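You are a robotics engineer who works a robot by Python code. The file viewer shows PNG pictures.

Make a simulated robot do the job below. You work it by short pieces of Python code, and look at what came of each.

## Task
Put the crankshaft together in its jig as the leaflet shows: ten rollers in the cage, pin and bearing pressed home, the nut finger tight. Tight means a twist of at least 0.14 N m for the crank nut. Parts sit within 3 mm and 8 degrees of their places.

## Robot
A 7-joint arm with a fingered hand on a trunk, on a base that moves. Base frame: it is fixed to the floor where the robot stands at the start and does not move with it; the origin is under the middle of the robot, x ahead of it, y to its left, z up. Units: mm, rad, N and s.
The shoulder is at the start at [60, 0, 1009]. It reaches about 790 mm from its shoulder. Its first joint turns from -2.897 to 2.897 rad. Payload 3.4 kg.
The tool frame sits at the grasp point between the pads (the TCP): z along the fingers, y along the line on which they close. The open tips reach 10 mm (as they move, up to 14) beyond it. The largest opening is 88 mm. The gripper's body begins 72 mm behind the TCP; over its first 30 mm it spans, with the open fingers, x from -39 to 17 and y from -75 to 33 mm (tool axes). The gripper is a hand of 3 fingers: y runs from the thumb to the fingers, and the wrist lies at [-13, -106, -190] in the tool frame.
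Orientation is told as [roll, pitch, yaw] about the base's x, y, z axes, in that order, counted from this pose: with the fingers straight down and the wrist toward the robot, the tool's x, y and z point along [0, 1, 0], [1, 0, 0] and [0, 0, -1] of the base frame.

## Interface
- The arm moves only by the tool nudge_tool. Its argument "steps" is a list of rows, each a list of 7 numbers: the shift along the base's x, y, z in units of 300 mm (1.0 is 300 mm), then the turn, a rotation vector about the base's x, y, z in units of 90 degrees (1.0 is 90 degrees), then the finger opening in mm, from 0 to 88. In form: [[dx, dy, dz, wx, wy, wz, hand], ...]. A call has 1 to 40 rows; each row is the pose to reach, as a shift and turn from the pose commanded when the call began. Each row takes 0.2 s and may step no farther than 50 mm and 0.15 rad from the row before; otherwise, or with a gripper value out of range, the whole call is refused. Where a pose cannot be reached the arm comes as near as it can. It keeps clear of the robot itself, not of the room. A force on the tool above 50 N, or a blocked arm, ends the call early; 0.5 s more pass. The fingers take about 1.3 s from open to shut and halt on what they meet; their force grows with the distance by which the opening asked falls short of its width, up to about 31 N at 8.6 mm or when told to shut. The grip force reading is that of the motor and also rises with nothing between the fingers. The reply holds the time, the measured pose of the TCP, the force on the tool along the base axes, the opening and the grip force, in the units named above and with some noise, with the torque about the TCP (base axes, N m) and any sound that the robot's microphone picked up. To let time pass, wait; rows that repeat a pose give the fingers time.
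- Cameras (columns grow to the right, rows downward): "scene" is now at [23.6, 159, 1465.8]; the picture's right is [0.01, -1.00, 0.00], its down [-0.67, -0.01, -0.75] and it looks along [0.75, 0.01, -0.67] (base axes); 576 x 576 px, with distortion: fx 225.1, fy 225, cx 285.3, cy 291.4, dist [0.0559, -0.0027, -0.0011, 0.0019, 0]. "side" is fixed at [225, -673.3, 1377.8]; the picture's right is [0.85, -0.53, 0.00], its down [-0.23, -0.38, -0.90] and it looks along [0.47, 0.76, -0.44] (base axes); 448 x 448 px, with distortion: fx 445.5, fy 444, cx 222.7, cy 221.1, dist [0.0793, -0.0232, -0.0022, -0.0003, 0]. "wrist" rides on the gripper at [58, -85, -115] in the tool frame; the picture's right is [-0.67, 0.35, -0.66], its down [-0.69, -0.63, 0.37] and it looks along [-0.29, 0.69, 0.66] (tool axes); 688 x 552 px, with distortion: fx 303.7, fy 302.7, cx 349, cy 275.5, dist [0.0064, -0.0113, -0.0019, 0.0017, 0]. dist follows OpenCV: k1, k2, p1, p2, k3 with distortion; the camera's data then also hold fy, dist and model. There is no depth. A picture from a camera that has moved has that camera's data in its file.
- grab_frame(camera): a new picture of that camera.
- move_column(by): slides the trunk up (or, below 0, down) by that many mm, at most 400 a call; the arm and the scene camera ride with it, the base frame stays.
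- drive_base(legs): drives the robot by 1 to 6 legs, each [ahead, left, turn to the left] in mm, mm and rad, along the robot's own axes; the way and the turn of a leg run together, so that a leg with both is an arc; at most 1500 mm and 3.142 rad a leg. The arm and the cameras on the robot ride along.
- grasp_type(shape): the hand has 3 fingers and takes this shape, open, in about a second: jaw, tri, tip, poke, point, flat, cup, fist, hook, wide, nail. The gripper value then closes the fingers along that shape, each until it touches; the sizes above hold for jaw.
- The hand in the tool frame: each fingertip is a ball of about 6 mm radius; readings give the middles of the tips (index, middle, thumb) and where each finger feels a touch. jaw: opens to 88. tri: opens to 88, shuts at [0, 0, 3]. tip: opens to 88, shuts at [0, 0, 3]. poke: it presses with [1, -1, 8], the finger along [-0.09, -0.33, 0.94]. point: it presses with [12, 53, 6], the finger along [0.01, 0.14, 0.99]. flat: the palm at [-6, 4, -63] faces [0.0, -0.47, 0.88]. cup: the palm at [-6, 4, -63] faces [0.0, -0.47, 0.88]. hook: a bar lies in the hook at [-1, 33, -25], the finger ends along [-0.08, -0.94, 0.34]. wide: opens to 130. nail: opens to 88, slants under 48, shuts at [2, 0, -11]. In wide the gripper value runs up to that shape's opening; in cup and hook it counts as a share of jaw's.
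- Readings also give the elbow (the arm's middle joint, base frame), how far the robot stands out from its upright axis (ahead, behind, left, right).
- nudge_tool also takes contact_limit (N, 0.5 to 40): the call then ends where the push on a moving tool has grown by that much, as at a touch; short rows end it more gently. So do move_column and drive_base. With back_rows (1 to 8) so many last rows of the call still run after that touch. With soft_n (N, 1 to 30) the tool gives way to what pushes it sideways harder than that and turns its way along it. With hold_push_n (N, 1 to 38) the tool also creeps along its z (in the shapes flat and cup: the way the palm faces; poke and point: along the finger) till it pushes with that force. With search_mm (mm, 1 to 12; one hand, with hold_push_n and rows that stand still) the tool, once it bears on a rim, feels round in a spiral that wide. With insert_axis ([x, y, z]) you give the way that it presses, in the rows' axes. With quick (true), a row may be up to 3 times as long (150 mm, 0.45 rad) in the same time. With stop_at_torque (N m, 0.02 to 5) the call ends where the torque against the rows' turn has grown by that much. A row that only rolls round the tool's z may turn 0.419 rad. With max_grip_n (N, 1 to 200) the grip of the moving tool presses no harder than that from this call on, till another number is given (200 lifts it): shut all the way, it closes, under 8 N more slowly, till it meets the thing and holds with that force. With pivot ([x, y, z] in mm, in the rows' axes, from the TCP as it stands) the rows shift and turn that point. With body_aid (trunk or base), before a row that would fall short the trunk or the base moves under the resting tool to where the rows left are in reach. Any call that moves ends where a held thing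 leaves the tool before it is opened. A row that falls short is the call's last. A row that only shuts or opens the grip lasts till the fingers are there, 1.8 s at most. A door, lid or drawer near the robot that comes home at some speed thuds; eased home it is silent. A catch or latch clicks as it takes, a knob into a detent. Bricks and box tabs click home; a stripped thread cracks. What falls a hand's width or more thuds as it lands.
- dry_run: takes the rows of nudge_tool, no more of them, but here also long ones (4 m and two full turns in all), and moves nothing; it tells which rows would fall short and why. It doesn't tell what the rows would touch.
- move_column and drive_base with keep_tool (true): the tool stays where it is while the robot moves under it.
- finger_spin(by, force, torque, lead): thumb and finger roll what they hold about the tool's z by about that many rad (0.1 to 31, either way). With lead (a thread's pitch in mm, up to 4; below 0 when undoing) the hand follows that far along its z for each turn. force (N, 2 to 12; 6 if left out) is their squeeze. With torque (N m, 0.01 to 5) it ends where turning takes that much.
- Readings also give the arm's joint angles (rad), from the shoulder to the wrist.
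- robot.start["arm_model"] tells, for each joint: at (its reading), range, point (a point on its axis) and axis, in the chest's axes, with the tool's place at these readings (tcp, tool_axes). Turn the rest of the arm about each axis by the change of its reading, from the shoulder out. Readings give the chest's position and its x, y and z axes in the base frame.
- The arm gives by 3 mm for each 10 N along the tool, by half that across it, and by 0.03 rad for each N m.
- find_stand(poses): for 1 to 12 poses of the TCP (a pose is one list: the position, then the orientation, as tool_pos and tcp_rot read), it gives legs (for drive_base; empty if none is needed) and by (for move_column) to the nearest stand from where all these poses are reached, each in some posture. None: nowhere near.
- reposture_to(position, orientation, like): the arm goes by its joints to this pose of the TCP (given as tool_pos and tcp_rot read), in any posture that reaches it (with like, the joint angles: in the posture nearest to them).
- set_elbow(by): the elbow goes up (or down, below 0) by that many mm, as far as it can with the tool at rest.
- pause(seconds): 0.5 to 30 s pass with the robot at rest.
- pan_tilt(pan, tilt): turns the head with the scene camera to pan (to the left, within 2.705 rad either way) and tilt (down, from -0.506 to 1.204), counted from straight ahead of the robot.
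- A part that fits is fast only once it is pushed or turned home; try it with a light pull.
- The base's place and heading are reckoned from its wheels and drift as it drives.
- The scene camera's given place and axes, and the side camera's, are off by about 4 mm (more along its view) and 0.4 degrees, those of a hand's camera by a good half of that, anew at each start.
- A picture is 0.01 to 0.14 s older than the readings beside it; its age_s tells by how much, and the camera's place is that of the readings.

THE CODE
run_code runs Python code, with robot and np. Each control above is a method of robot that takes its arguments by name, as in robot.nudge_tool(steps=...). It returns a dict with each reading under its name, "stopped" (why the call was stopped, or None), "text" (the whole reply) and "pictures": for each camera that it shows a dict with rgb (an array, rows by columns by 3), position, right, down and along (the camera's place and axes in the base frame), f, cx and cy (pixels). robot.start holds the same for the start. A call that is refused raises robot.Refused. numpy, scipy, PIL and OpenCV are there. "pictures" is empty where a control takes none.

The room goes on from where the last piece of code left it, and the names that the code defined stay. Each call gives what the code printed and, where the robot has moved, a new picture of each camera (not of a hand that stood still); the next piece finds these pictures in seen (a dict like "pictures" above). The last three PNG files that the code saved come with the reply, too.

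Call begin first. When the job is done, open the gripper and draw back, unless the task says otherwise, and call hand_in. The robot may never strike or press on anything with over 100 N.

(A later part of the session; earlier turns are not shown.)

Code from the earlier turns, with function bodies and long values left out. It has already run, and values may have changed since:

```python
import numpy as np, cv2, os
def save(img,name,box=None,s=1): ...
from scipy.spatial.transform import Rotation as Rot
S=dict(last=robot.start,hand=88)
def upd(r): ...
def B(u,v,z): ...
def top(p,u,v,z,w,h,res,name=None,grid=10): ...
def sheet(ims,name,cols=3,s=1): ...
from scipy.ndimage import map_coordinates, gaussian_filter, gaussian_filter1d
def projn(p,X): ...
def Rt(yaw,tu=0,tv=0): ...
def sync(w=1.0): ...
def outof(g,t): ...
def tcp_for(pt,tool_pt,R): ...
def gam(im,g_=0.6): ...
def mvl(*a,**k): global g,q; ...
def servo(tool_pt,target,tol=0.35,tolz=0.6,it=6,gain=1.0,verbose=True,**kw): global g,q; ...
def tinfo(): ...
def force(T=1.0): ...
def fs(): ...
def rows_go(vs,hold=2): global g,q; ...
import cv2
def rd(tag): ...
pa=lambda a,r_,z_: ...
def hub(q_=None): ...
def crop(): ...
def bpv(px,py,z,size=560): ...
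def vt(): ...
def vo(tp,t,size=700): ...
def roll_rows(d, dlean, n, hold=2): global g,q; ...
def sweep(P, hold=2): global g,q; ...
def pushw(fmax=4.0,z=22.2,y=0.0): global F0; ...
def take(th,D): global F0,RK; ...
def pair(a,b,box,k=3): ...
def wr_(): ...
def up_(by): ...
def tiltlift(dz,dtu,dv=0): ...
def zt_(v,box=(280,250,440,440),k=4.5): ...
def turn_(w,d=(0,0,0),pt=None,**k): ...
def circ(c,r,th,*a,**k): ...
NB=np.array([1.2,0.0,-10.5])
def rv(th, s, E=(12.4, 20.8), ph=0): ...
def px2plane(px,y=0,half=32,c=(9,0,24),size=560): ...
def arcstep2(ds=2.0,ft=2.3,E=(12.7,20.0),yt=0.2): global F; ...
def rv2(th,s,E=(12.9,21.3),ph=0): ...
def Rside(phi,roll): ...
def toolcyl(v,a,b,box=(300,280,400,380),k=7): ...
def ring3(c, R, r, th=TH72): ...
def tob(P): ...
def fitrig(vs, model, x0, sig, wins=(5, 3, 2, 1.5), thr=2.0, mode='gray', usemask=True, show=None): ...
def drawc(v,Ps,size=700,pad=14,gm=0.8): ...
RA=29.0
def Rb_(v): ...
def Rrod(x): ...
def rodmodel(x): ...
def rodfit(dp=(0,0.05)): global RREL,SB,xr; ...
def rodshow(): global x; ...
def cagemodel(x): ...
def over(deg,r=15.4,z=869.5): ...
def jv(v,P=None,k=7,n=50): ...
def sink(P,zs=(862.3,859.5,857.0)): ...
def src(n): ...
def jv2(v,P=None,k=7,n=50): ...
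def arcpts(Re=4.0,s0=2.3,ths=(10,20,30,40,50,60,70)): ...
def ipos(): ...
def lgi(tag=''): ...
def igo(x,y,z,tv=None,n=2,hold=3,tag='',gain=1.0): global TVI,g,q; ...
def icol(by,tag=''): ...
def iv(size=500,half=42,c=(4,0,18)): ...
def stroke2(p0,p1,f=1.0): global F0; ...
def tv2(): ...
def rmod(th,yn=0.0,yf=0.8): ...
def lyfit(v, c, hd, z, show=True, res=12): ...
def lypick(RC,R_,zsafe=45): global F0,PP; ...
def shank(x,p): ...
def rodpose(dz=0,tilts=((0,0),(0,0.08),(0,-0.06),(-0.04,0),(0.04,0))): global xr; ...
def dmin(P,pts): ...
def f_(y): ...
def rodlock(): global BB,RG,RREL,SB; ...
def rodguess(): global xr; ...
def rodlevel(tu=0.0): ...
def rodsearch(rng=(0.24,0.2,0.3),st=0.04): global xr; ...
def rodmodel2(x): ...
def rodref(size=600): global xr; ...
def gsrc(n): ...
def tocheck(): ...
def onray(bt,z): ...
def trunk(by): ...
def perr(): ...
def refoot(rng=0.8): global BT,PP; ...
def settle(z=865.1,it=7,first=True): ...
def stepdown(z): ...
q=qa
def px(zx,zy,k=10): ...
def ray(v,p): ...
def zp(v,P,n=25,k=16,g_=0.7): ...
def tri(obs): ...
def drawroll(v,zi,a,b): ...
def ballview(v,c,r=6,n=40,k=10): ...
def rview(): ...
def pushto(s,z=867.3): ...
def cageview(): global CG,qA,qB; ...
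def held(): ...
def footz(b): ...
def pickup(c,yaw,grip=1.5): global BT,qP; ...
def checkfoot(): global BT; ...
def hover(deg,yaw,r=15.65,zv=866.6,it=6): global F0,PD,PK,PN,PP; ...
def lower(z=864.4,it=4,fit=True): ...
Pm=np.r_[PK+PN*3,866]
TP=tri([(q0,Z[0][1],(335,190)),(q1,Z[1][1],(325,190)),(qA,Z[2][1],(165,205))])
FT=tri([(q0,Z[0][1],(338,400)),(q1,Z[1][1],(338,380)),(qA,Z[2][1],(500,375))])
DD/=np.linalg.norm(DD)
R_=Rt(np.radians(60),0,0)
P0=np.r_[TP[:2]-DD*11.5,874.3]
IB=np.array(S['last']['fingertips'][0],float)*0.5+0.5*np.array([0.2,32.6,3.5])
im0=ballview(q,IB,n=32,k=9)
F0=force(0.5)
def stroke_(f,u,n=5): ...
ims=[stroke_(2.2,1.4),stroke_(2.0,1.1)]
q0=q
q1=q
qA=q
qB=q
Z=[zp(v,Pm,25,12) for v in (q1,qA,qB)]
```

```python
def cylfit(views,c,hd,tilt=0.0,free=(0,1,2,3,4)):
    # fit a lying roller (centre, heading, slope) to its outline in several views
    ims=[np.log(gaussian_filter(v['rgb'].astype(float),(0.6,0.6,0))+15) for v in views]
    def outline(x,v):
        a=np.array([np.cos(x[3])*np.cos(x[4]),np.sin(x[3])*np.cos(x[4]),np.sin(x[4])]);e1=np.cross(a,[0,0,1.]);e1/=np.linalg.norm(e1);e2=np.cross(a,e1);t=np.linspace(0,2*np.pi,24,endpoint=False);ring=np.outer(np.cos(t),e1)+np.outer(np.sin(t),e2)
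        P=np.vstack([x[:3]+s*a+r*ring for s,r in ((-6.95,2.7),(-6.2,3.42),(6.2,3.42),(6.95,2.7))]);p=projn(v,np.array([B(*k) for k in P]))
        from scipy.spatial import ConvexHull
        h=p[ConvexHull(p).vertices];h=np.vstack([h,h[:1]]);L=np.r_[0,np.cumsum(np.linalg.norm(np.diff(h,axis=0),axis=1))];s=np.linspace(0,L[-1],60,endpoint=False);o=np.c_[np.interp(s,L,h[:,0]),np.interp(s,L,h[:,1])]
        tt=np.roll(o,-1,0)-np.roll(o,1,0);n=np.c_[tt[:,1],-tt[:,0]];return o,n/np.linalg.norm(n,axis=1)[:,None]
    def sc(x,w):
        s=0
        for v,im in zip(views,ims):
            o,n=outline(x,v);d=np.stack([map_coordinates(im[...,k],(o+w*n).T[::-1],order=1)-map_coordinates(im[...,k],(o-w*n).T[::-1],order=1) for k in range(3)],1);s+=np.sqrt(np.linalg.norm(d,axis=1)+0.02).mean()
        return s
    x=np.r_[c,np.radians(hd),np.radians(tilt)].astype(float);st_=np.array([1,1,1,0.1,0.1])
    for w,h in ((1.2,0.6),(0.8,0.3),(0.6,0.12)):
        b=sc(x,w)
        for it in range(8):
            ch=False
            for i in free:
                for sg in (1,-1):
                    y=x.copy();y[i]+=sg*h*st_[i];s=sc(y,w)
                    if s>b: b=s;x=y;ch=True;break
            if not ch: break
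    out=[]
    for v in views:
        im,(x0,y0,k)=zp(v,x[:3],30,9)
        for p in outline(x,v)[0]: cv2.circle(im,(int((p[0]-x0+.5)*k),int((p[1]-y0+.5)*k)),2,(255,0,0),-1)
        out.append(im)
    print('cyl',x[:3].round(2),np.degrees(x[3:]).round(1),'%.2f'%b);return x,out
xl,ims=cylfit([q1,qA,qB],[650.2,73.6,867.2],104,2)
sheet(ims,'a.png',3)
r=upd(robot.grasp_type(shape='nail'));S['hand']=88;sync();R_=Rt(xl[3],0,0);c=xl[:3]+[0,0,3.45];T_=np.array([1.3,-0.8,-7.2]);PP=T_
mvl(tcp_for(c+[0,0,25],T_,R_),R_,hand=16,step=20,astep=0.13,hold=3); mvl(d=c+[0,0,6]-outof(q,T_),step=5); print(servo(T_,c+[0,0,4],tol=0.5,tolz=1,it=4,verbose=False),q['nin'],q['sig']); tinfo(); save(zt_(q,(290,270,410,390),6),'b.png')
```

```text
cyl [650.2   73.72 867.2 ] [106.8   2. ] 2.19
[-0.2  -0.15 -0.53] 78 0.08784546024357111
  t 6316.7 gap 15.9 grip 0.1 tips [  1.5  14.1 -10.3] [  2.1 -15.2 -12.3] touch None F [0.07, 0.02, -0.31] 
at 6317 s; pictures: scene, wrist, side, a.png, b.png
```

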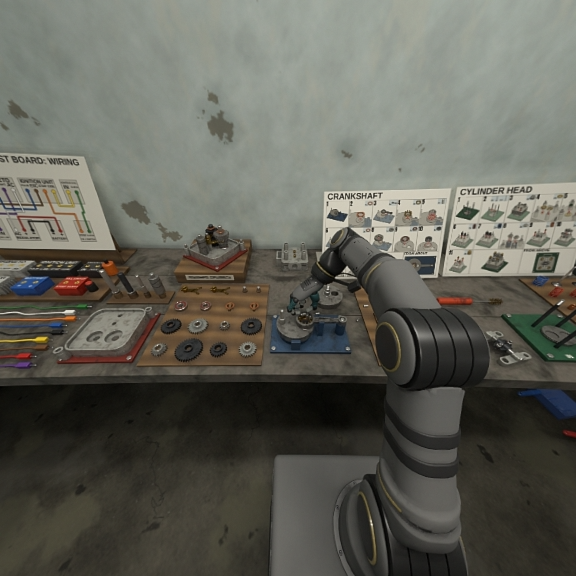

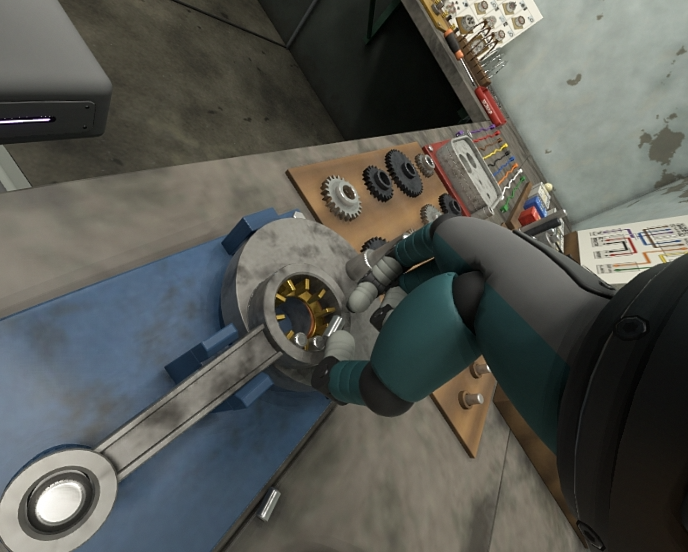

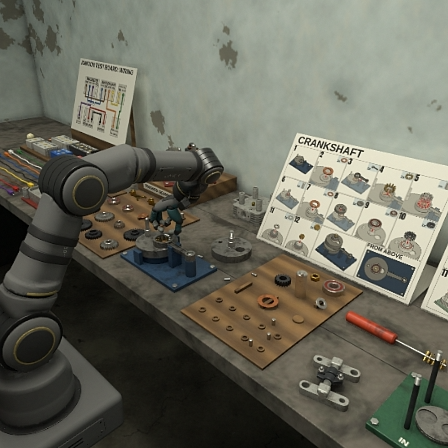

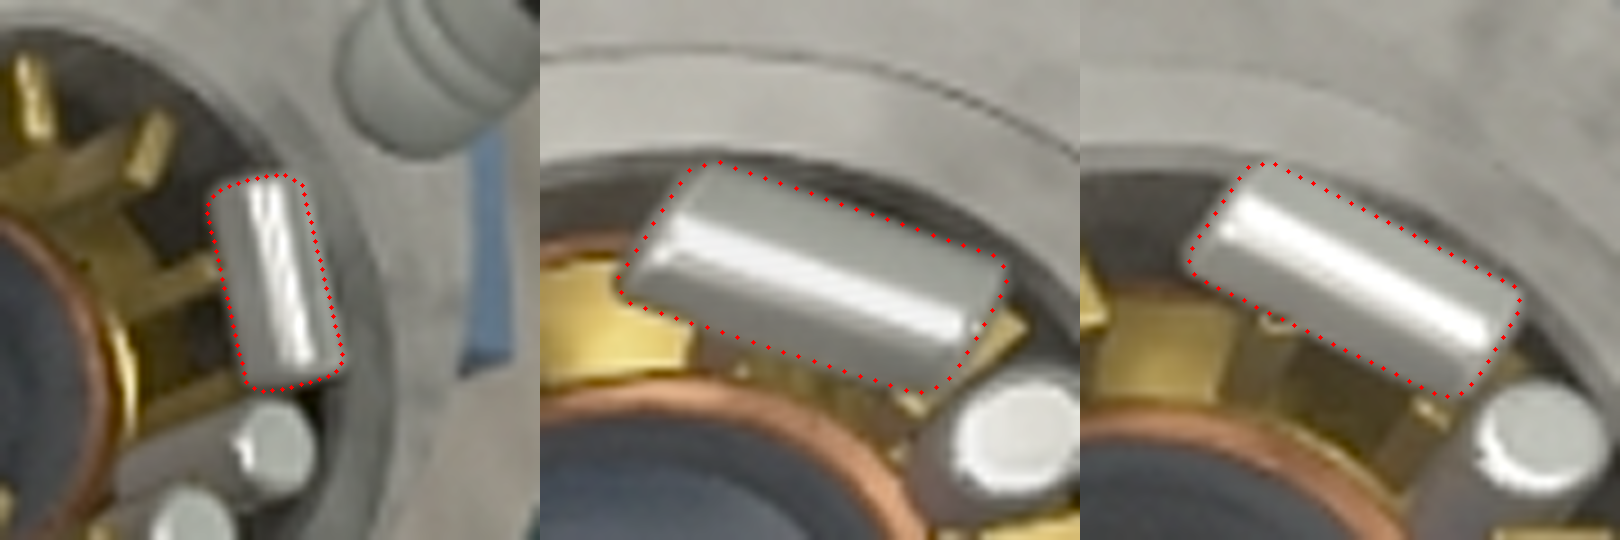

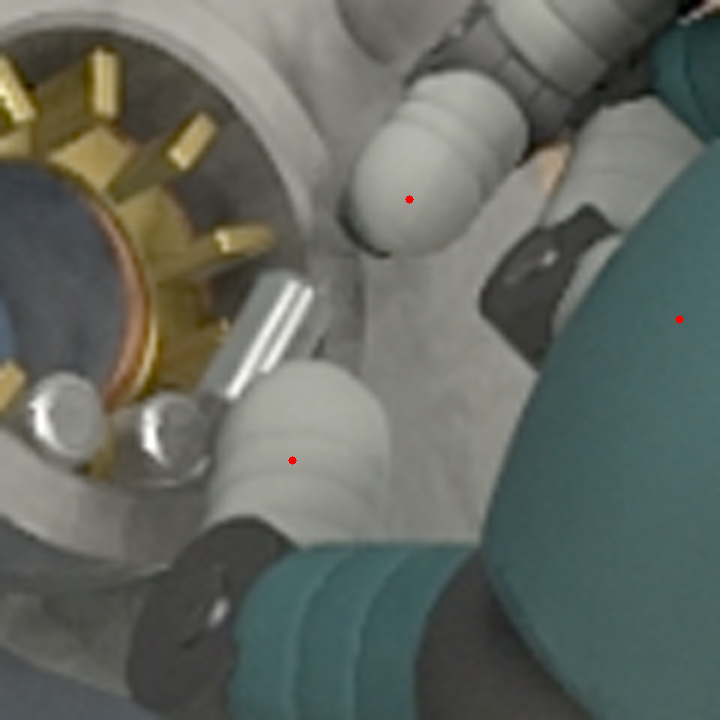

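```python
T_=np.array([1.3,-0.8,-7.6]);PP=T_;F0=force(0.5)
print(servo(T_,c+[0,0,1.6],tol=0.45,tolz=0.6,it=4,verbose=False,step=2,gain=0.85))
trunk(c[2]-outof(q,T_)[2]);print(c-outof(q,T_),fs()-F0);e=c-outof(q,T_)
if abs(e[2])>0.5: print(servo(T_,c,tol=0.6,tolz=0.35,it=5,verbose=False,step=2,gain=0.85))
q1=q;mvl(hand=0,max_grip_n=1.5,hold=5);tinfo();q2=q
if held():
    trunk(5.5);tinfo()
sheet([zt_(v,(290,270,410,390),5) for v in (q1,q2,q)],'a.png',3)
```

```text
[-0.18  0.6  -0.63]
[-0.01  0.19 -0.12] [-0.06  0.25 -0.64]
  t 6323.0 gap 0.0 grip 1.1 tips [  3.7   2.5 -10.2] [  2.8  -6.1 -12.1] touch None F [0.16, 0.05, -0.1]
at 6323 s; pictures: scene, wrist, side, a.png
```

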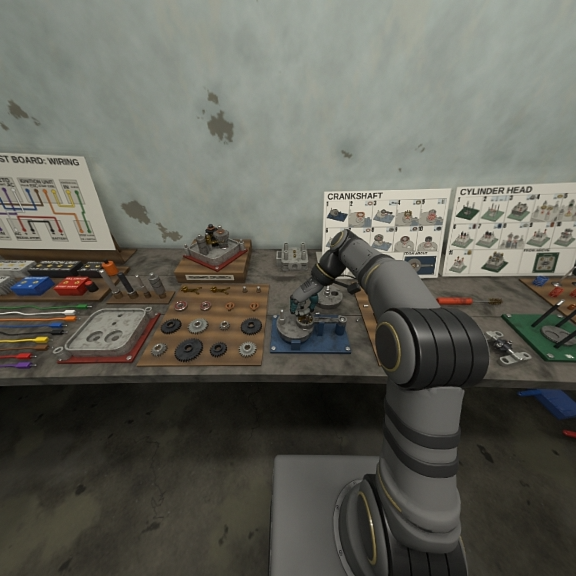

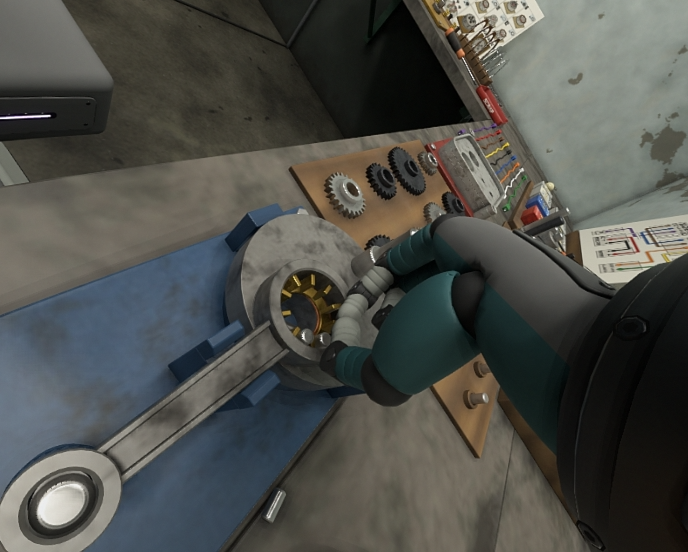

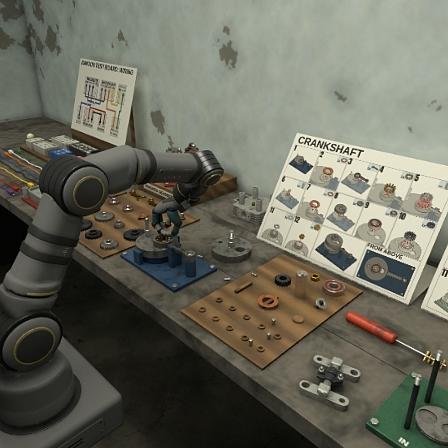

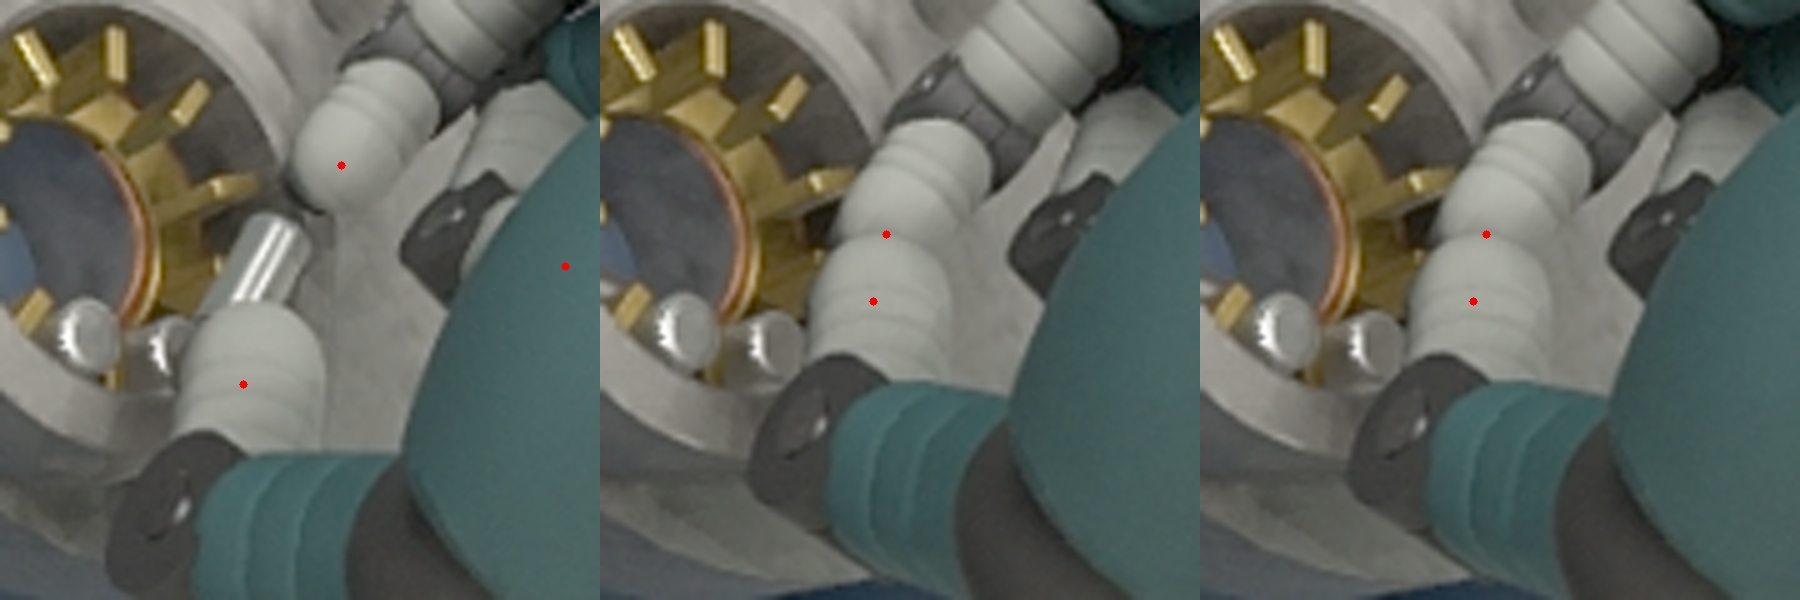

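```python
print(S['last']['text'][-400:]);trunk(10);q1=q;mvl(d=(0,0,15),step=5)
mvl((705,15,915),Rt(0,0,0),step=20,astep=0.13);qA=q
sheet([cv2.resize(zt_(q1,(250,270,380,400),5),(672,672)),gam(top(qA,635,69,867,56,56,12,grid=5),0.8)[:672,:672]],'a.png',2)
```

```text
86.0, 47.7, 1101.6]
joints allow a turn about the tool's z of: [4.014, -0.873]
trunk travel left (down, up): [-347.0, 243.0]
robot x, y, heading: [198.4, 5.4, 0.224]
stands out: [542.0, 267.0, 274.0, 268.0]
chest position: [199.2, 5.8, 874.7]
chest axes: [[0.9745, 0.2242, 0.0002], [-0.2242, 0.9745, -0.0006], [-0.0003, 0.0005, 1.0]]
head pan, tilt: [0.002, 0.73]
stops so far: 2, the hardest at 64 N
at 6328 s; pictures: scene, wrist, side, a.png
```

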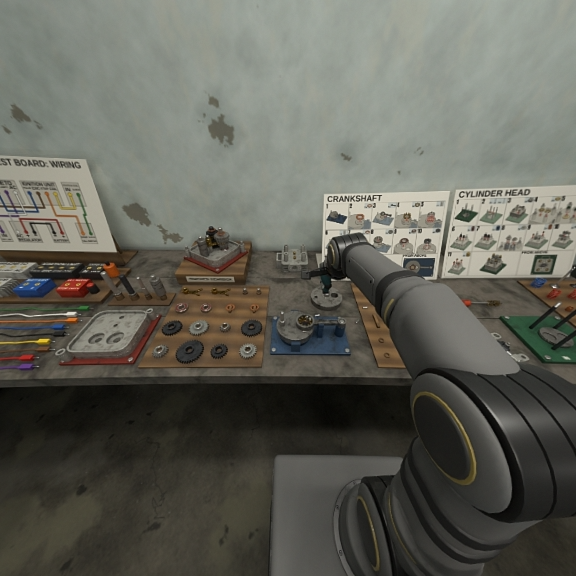

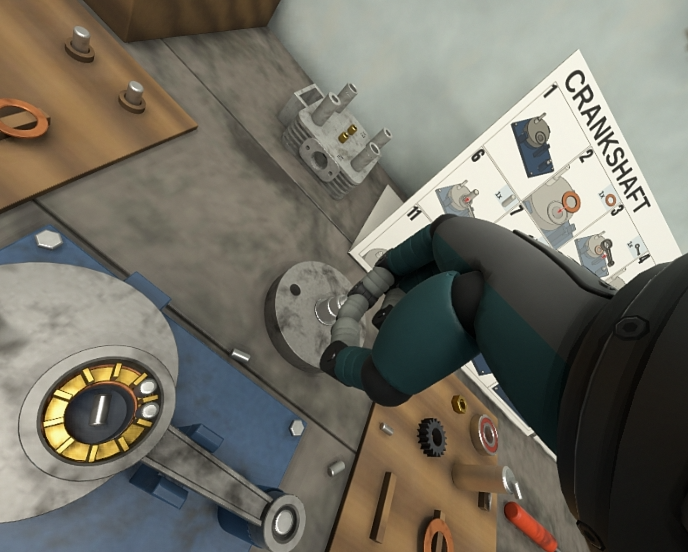

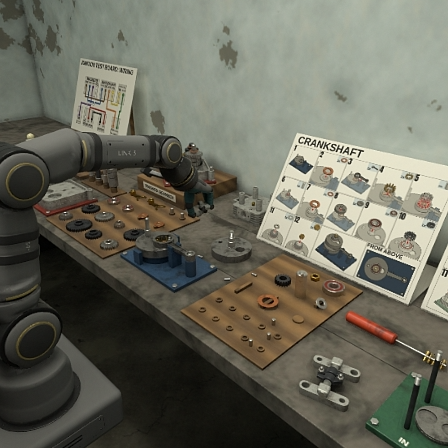

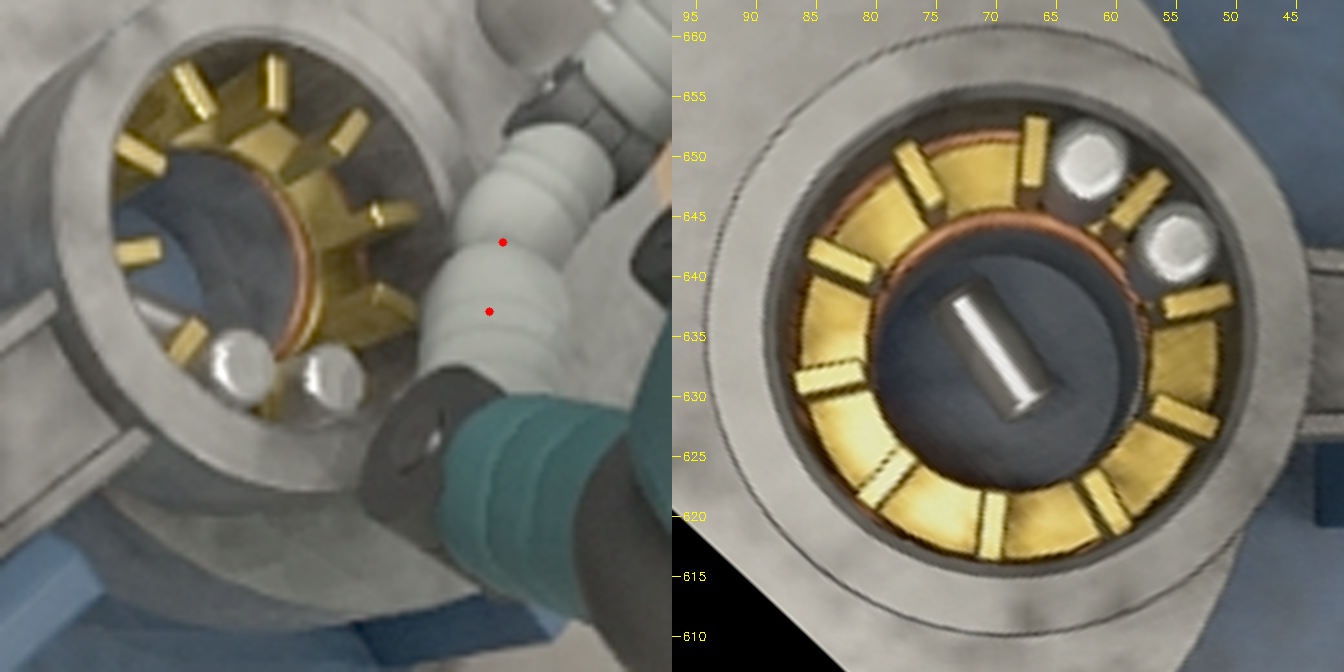

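```python
x=fitrig([qA],rodmodel,[634.7,40.1,859.9,0,0,-0.015,0.1],[1.5,1.5,0.3,0.01,0.01,0.03,0.1]);R=Rrod(x);print(x.round(3),fitrig.info);XS=x.copy();gp=x[:3]+R@[0,RA-63.5,0];print(gp)
r=upd(robot.move_column(by=-90.0,keep_tool=True));sync();PP=NB.copy();R_=Rt(0,0,0)
GR=np.array([gp[0]+0.5,6.3,846.0]);mvl(tcp_for(GR+[0,0,50],PP,R_),R_,hand=24,max_grip_n=20);mvl(d=GR+[0,0,29]-outof(q,PP),step=12)
servo(PP,GR+[0,0,28],tol=0.7,tolz=1.5,it=3,verbose=False);F0=force(1.0);print(S['last']['joint angles'])
mvl(d=GR-outof(q,PP),step=5,contact_limit=3);print(outof(q,PP));tinfo();q1=q
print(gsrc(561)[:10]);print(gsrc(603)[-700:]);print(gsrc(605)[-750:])
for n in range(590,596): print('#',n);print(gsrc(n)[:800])
```

```text
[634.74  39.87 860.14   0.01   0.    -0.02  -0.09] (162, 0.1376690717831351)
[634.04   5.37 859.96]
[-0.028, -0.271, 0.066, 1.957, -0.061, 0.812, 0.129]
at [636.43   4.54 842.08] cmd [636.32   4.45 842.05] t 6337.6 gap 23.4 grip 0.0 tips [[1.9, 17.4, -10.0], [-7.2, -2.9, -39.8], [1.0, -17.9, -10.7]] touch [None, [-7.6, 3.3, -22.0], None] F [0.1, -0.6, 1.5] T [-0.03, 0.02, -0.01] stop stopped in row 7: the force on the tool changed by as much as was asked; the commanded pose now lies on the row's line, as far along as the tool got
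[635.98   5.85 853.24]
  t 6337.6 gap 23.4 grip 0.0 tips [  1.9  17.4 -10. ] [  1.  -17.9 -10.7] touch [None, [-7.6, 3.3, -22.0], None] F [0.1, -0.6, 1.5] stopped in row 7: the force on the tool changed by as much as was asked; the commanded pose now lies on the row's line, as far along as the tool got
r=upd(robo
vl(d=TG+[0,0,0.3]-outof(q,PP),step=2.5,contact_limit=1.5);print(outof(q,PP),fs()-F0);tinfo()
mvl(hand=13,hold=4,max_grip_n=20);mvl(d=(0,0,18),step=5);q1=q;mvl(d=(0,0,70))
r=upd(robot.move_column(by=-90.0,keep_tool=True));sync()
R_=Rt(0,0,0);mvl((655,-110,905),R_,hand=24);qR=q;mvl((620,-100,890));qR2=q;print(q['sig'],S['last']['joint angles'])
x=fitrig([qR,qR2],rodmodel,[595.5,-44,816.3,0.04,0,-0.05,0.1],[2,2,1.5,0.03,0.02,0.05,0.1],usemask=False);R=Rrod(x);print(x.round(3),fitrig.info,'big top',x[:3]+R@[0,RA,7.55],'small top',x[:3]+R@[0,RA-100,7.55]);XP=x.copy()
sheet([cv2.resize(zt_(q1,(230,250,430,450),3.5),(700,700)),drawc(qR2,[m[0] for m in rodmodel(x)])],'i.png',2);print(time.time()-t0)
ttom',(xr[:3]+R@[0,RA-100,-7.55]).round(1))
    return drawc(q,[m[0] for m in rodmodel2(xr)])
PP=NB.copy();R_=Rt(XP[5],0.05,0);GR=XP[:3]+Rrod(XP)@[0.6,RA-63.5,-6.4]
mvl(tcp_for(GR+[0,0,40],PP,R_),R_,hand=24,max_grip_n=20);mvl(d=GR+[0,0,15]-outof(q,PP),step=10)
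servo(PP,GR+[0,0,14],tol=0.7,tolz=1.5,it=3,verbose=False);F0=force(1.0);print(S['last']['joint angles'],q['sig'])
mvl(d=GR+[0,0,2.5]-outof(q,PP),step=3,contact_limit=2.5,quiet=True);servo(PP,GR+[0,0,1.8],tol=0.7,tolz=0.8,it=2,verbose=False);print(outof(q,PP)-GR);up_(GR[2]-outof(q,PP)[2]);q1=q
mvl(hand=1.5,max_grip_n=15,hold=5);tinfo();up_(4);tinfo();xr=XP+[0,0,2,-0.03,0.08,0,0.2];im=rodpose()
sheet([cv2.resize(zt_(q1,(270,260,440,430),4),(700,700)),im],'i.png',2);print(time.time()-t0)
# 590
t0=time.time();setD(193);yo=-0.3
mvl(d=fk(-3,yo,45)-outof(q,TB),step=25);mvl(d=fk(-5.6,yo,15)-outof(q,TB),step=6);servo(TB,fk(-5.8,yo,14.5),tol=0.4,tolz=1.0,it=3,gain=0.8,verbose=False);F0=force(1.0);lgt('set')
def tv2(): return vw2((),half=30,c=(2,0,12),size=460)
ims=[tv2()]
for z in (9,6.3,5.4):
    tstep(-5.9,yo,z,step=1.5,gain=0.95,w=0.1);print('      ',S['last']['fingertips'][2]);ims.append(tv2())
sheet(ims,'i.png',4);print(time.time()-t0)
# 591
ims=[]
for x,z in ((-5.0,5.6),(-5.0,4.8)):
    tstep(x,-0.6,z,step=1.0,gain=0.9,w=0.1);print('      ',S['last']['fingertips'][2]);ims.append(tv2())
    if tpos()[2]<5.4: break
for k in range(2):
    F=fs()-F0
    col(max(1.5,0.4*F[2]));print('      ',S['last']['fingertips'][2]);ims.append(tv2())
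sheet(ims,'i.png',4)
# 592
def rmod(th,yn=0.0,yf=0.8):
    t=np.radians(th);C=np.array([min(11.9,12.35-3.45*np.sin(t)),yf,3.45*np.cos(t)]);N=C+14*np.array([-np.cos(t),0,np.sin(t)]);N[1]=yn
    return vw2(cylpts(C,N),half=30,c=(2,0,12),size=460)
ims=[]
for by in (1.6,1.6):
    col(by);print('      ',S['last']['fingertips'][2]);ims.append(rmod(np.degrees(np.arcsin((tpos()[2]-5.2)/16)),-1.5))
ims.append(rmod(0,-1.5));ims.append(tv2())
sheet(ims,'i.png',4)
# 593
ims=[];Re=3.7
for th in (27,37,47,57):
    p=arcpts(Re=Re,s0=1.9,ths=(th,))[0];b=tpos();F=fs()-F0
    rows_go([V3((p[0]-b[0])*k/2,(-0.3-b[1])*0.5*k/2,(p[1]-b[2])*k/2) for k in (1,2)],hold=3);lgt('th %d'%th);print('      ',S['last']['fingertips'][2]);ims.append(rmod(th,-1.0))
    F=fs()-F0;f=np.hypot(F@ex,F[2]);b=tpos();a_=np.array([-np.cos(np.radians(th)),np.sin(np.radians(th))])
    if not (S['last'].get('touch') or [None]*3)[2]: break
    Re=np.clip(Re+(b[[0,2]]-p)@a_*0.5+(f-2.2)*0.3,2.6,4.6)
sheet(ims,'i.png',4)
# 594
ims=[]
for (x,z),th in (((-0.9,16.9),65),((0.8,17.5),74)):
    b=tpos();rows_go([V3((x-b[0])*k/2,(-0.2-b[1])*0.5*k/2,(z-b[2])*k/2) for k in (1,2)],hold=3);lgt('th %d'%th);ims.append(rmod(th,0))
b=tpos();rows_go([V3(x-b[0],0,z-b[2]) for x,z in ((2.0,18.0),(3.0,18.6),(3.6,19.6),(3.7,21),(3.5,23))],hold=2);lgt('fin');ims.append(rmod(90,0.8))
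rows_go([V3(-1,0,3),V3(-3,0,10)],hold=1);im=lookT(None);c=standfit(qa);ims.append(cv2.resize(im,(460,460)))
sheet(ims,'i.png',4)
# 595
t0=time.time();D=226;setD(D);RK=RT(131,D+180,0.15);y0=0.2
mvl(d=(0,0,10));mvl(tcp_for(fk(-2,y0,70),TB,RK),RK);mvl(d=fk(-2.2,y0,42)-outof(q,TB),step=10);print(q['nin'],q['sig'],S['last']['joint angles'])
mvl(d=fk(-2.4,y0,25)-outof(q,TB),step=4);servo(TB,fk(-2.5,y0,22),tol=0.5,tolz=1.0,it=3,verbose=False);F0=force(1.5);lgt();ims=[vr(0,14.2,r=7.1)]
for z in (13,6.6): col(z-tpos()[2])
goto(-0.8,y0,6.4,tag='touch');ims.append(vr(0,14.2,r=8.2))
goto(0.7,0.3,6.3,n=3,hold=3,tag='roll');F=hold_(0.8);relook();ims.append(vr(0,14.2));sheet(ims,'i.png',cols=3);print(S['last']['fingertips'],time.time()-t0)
at 6338 s; pictures: scene, wrist, side
```

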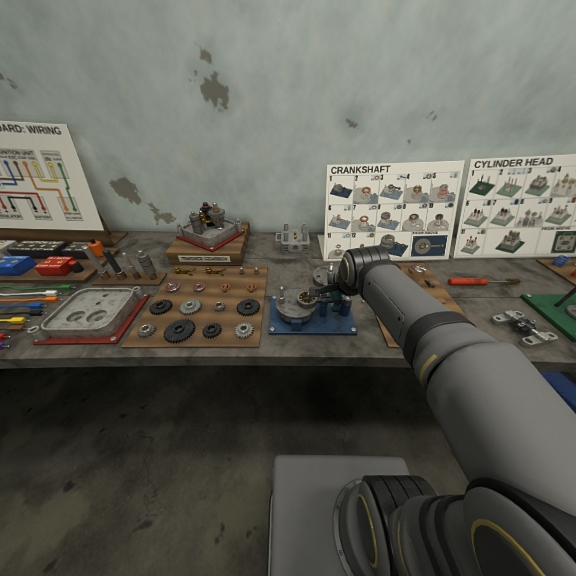

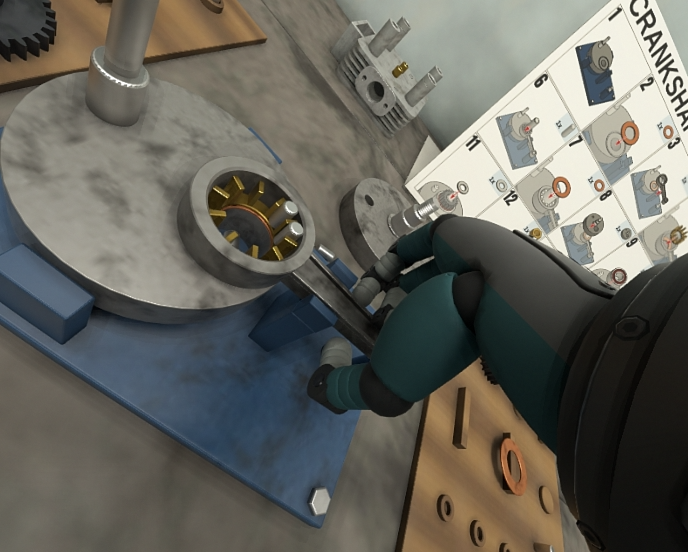

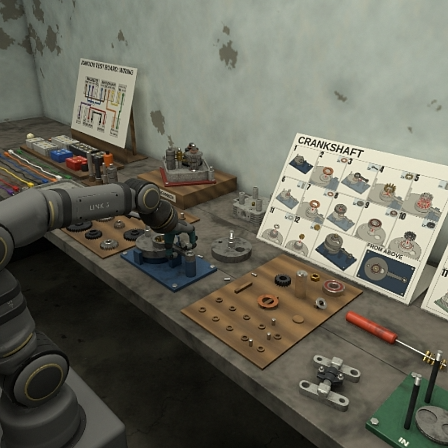

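```python
GR[2]=853.0;servo(PP,GR,tol=0.7,tolz=0.9,it=2,verbose=False);tinfo();q1=q
mvl(hand=1.5,max_grip_n=15,hold=5);tinfo();wr_();qG=q
xr=XS+[0,0,2.5,0,0.08,0,0.2];ims=[rodpose(0,((0,0),(0,0.08),(0,-0.08),(-0.04,0),(0.04,0)))]
up_(3);tinfo();ims.append(rodpose(2,((0,0),(0,0.08),(0,-0.06),(-0.04,0),(0.04,0))))
sheet(ims,'i.png',2)
```

```text
t 6339.8 gap 23.4 grip 0.0 tips [  1.9  17.4 -10. ] [  1.  -17.9 -10.7] touch [None, [-8.2, 3.6, -21.9], None] F [0.58, -0.51, 1.96] 
  t 6343.1 gap 0.0 grip 10.4 tips [  4.4  -0.5 -11.6] [  0.5  -4.  -11.7] touch [None, [-8.6, 5.3, -24.9], None] F [0.46, -0.44, 0.73] 
F [-0.3 -1.  -0.1] T [-0.04, -0.06, -0.01] p [634.78   6.75 852.77] tips [3.6, 0.8, -10.7] [0.5, -4.0, -11.7]
rod [635.34  40.37 859.12  -0.01   0.09  -0.07   0.2 ] 149 0.27 big bottom [636.6  69.2 851.2] small bottom [629.9 -30.5 852.6]
F [ 0.3 -0.5 -2.2] T [-0.05, -0.03, 0.06] p [635.15   7.18 855.22] tips [3.6, 0.8, -10.7] [0.5, -4.0, -11.7]
  t 6345.6 gap 0.0 grip 15.0 tips [  3.6   0.8 -10.7] [  0.5  -4.  -11.7] touch [None, [-8.1, 5.1, -24.6], None] F [0.47, -0.3, -2.39] 
rod [636.12  40.31 861.82  -0.02   0.09  -0.03   0.2 ] 157 0.30 big bottom [636.4  69.1 853.7] small bottom [633.3 -30.8 855.8]
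at 6346 s; pictures: scene, wrist, side, i.png
```

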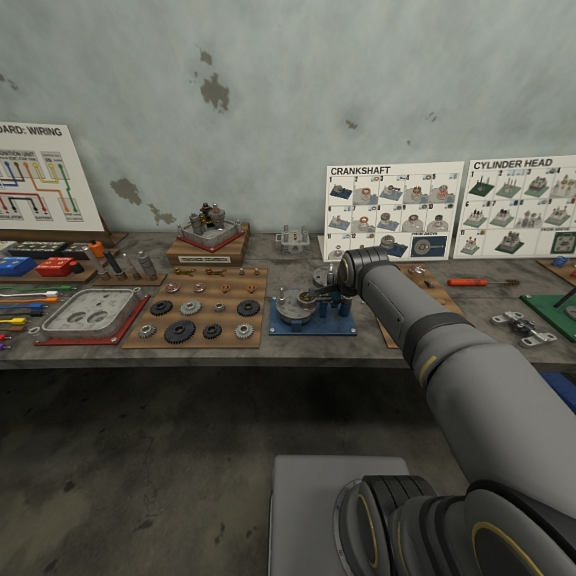

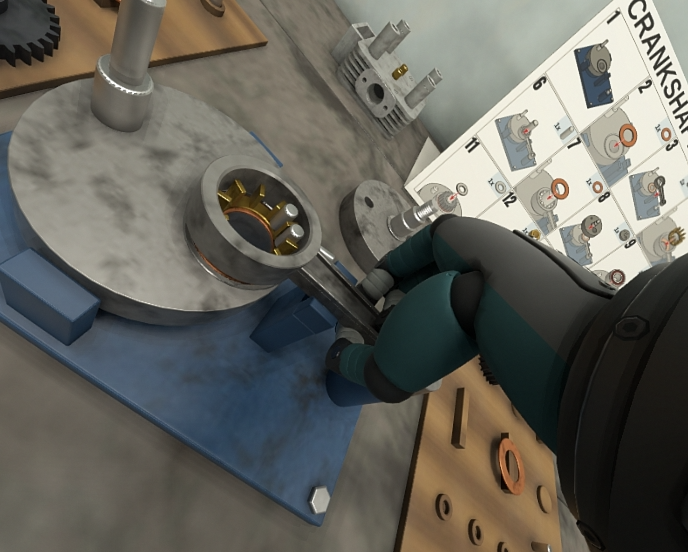

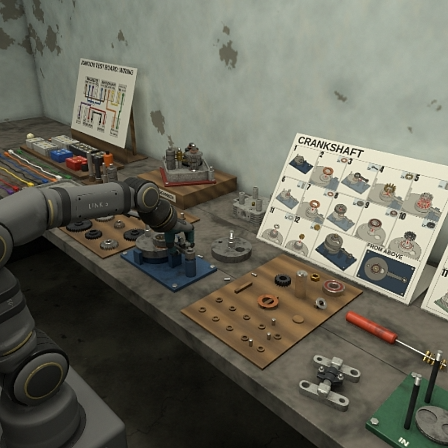

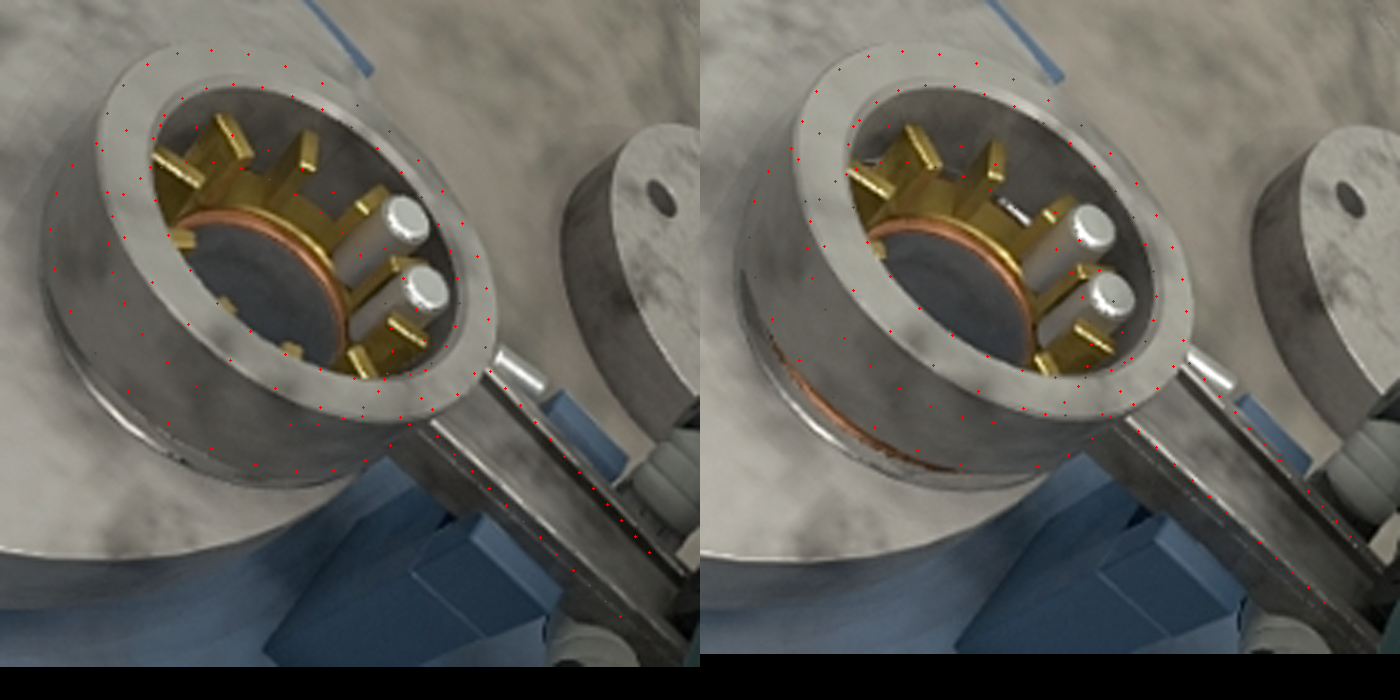

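```python
xr=XS+[0,0,3,0,0,0,0.2];ims=[rodpose(0,((0,0),(0,0.03),(0,-0.03),(-0.02,0),(0.02,0)))];rodlock()
for by in (3,4,4,10):
    up_(by);im=rodref(700)
    if np.linalg.norm(fs()-F0)>5: break
ims.append(im);tinfo();sheet(ims,'i.png',2)
```

```text
rod [636.23  40.32 861.7   -0.02   0.08  -0.03   0.2 ] 155 0.29 big bottom [636.5  69.2 853.6] small bottom [633.4 -30.8 855.7]
F [ 0.7 -0.7 -2. ] T [-0.07, -0.04, 0.0] p [634.82   7.18 857.64] tips [3.6, 0.8, -10.7] [0.5, -4.0, -11.7]
rod [-0.03  0.08 -0.02  0.77] 148 0.28 big bottom [635.9  69.1 855.5] small bottom [633.8 -30.8 858. ] gp [ -0.1   0.4 -17.5]
F [ 0.4 -0.3 -1.4] T [-0.07, 0.02, 0.04] p [635.03   7.12 861.99] tips [3.6, 0.8, -10.7] [0.5, -4.0, -11.7]
rod [-0.07  0.1  -0.09  0.72] 150 0.23 big bottom [639.4  68.9 857.1] small bottom [631.2 -30.5 864.1] gp [  0.3   0.  -17.5]
F [-0.3 -0.  -1.7] T [-0.02, 0.0, -0.01] p [635.19   7.06 866.12] tips [3.6, 0.8, -10.7] [0.5, -4.0, -11.7]
rod [-0.06  0.12 -0.1   0.83] 158 0.28 big bottom [639.9  68.9 862.2] small bottom [630.5 -30.5 868.4] gp [  0.2  -0.2 -18. ]
F [-0.5  0.1 -2.1] T [-0.05, -0.04, -0.01] p [634.46   7.01 876.54] tips [3.6, 0.8, -10.7] [0.5, -4.0, -11.7]
rod [-0.06  0.12 -0.1   0.85] 159 0.30 big bottom [639.4  68.9 872.5] small bottom [630.2 -30.5 878.1] gp [  0.2   0.1 -17.5]
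  t 6352.2 gap 0.0 grip 14.8 tips [  3.6   0.8 -10.7] [  0.5  -4.  -11.7] touch [[2.4, 0.0, -8.5], [-8.9, 4.8, -24.4], None] F [-0.26, 0.26, -2.2]
at 6352 s; pictures: scene, wrist, side, i.png
```

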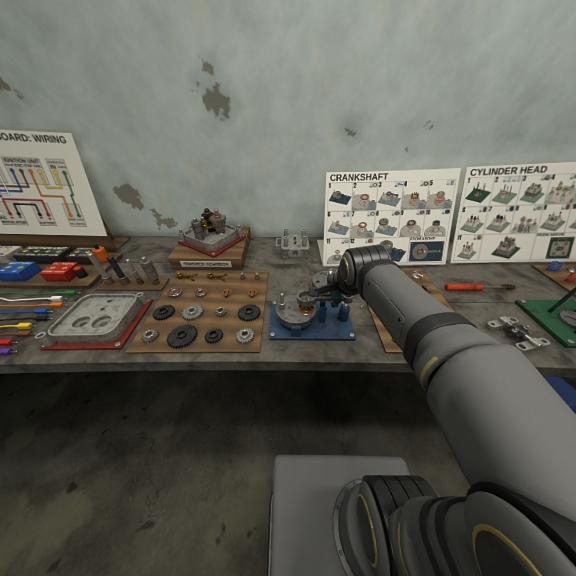

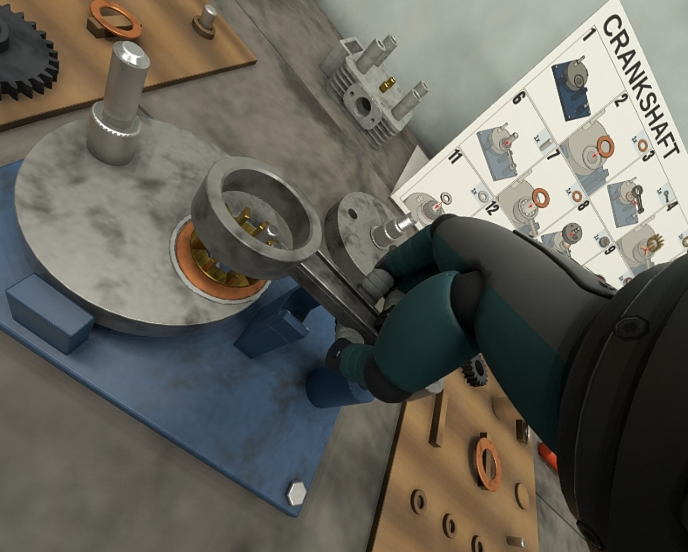

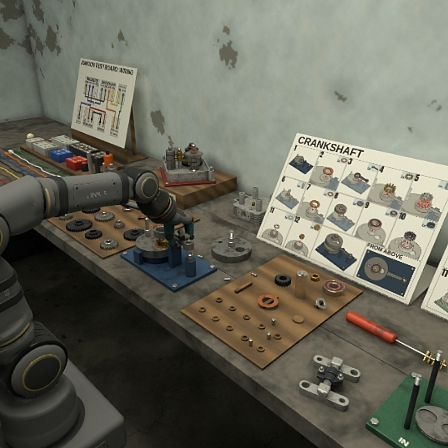

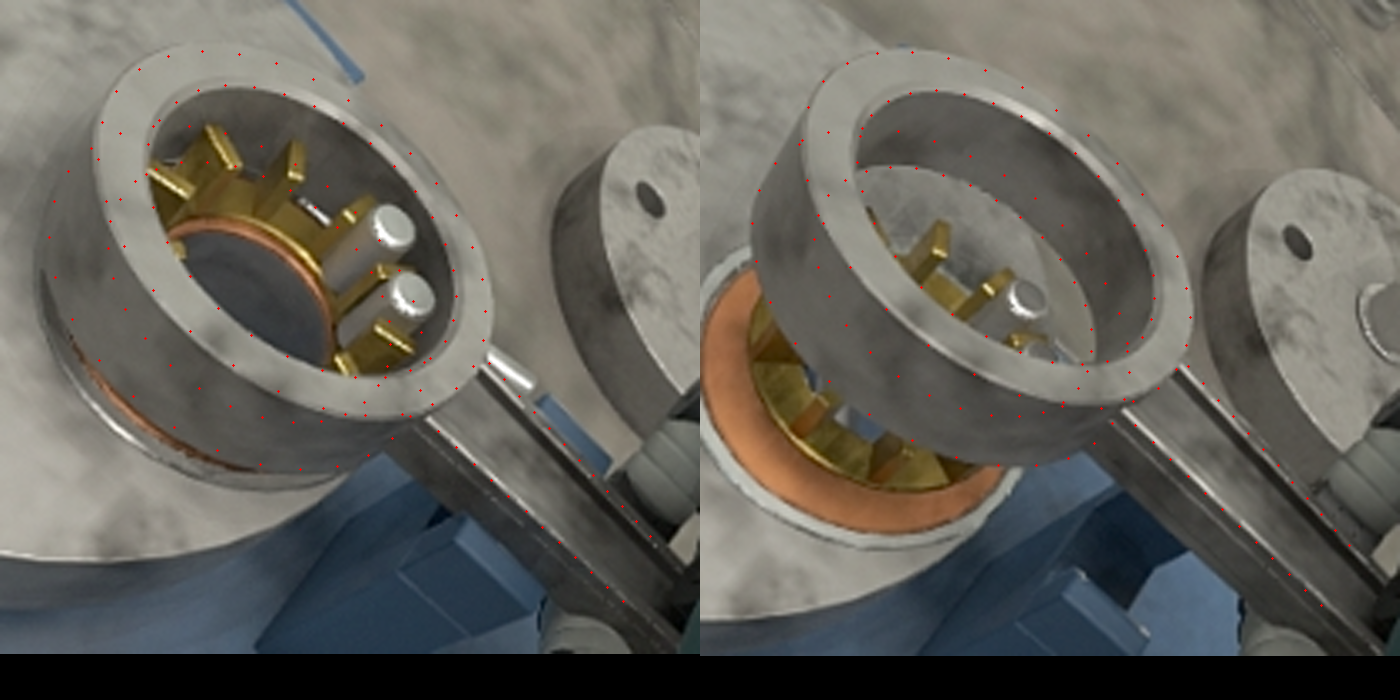

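```python
up_(20);PP=NB.copy();R_=rodlevel(0.04);print(Rot.from_matrix(R_@Rt(0,0,0).T).as_rotvec())
mvl(tcp_for((594.5,-81,900),PP,R_),R_,step=14,astep=0.04);tinfo()
mvl(d=np.array([594.0,-79,828])-outof(q,PP),step=10,contact_limit=4);tinfo();im=rodref(700);print(outof(q,PP),q['sig'],S['last']['joint angles'])
F0=force(0.6);mvl(d=(0,0,807.3-outof(q,PP)[2]),step=2,contact_limit=3.5,w=0);wr_();tinfo();q1=q;im2=rodref(700)
sheet([im,im2],'i.png',2)
```

```text
F [-0.5 -0.3 -1.8] T [-0.04, -0.04, 0.02] p [634.72   7.06 897.  ] tips [3.6, 0.8, -10.7] [0.5, -4.0, -11.7]
[ 0.12 -0.11  0.09]
  t 6355.8 gap 0.0 grip 15.1 tips [  3.6   0.8 -10.7] [  0.5  -4.  -11.7] touch [[3.0, -0.2, -8.5], [-8.1, 5.3, -25.4], None] F [-0.4, -0.32, -1.73] 
  t 6359.3 gap 0.0 grip 14.4 tips [  3.6   0.8 -10.7] [  0.5  -4.  -11.7] touch [[3.0, -0.4, -9.2], [-9.4, 4.9, -25.1], None] F [0.11, -0.33, -1.85] 
rod [0.03 0.01 0.01 0.67] 147 0.20 big bottom [591.9 -16.6 827.8] small bottom [ 593.2 -116.6  824.9] gp [  0.5   0.2 -17.4]
[593.4  -78.95 826.77] 0.3943419899478712 [-0.213, -0.45, -0.476, 2.402, 0.293, 0.45, -0.572]
F [ 0.3 -0.2  1.3] T [0.01, 0.01, -0.02] p [593.09 -79.21 807.64] tips [3.6, 0.8, -10.7] [0.5, -4.0, -11.7]
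  t 6363.8 gap 0.0 grip 14.6 tips [  3.6   0.8 -10.7] [  0.5  -4.  -11.7] touch [None, [-8.7, 3.9, -24.3], None] F [0.09, -0.11, -0.84] 
rod [ 0.05  0.02 -0.05 -1.07] 107 0.24 big bottom [591.  -16.5 812.6] small bottom [ 586.  -116.3  807.6] gp [  1.4  -3.9 -20.5]
at 6364 s; pictures: scene, wrist, side, i.png
```

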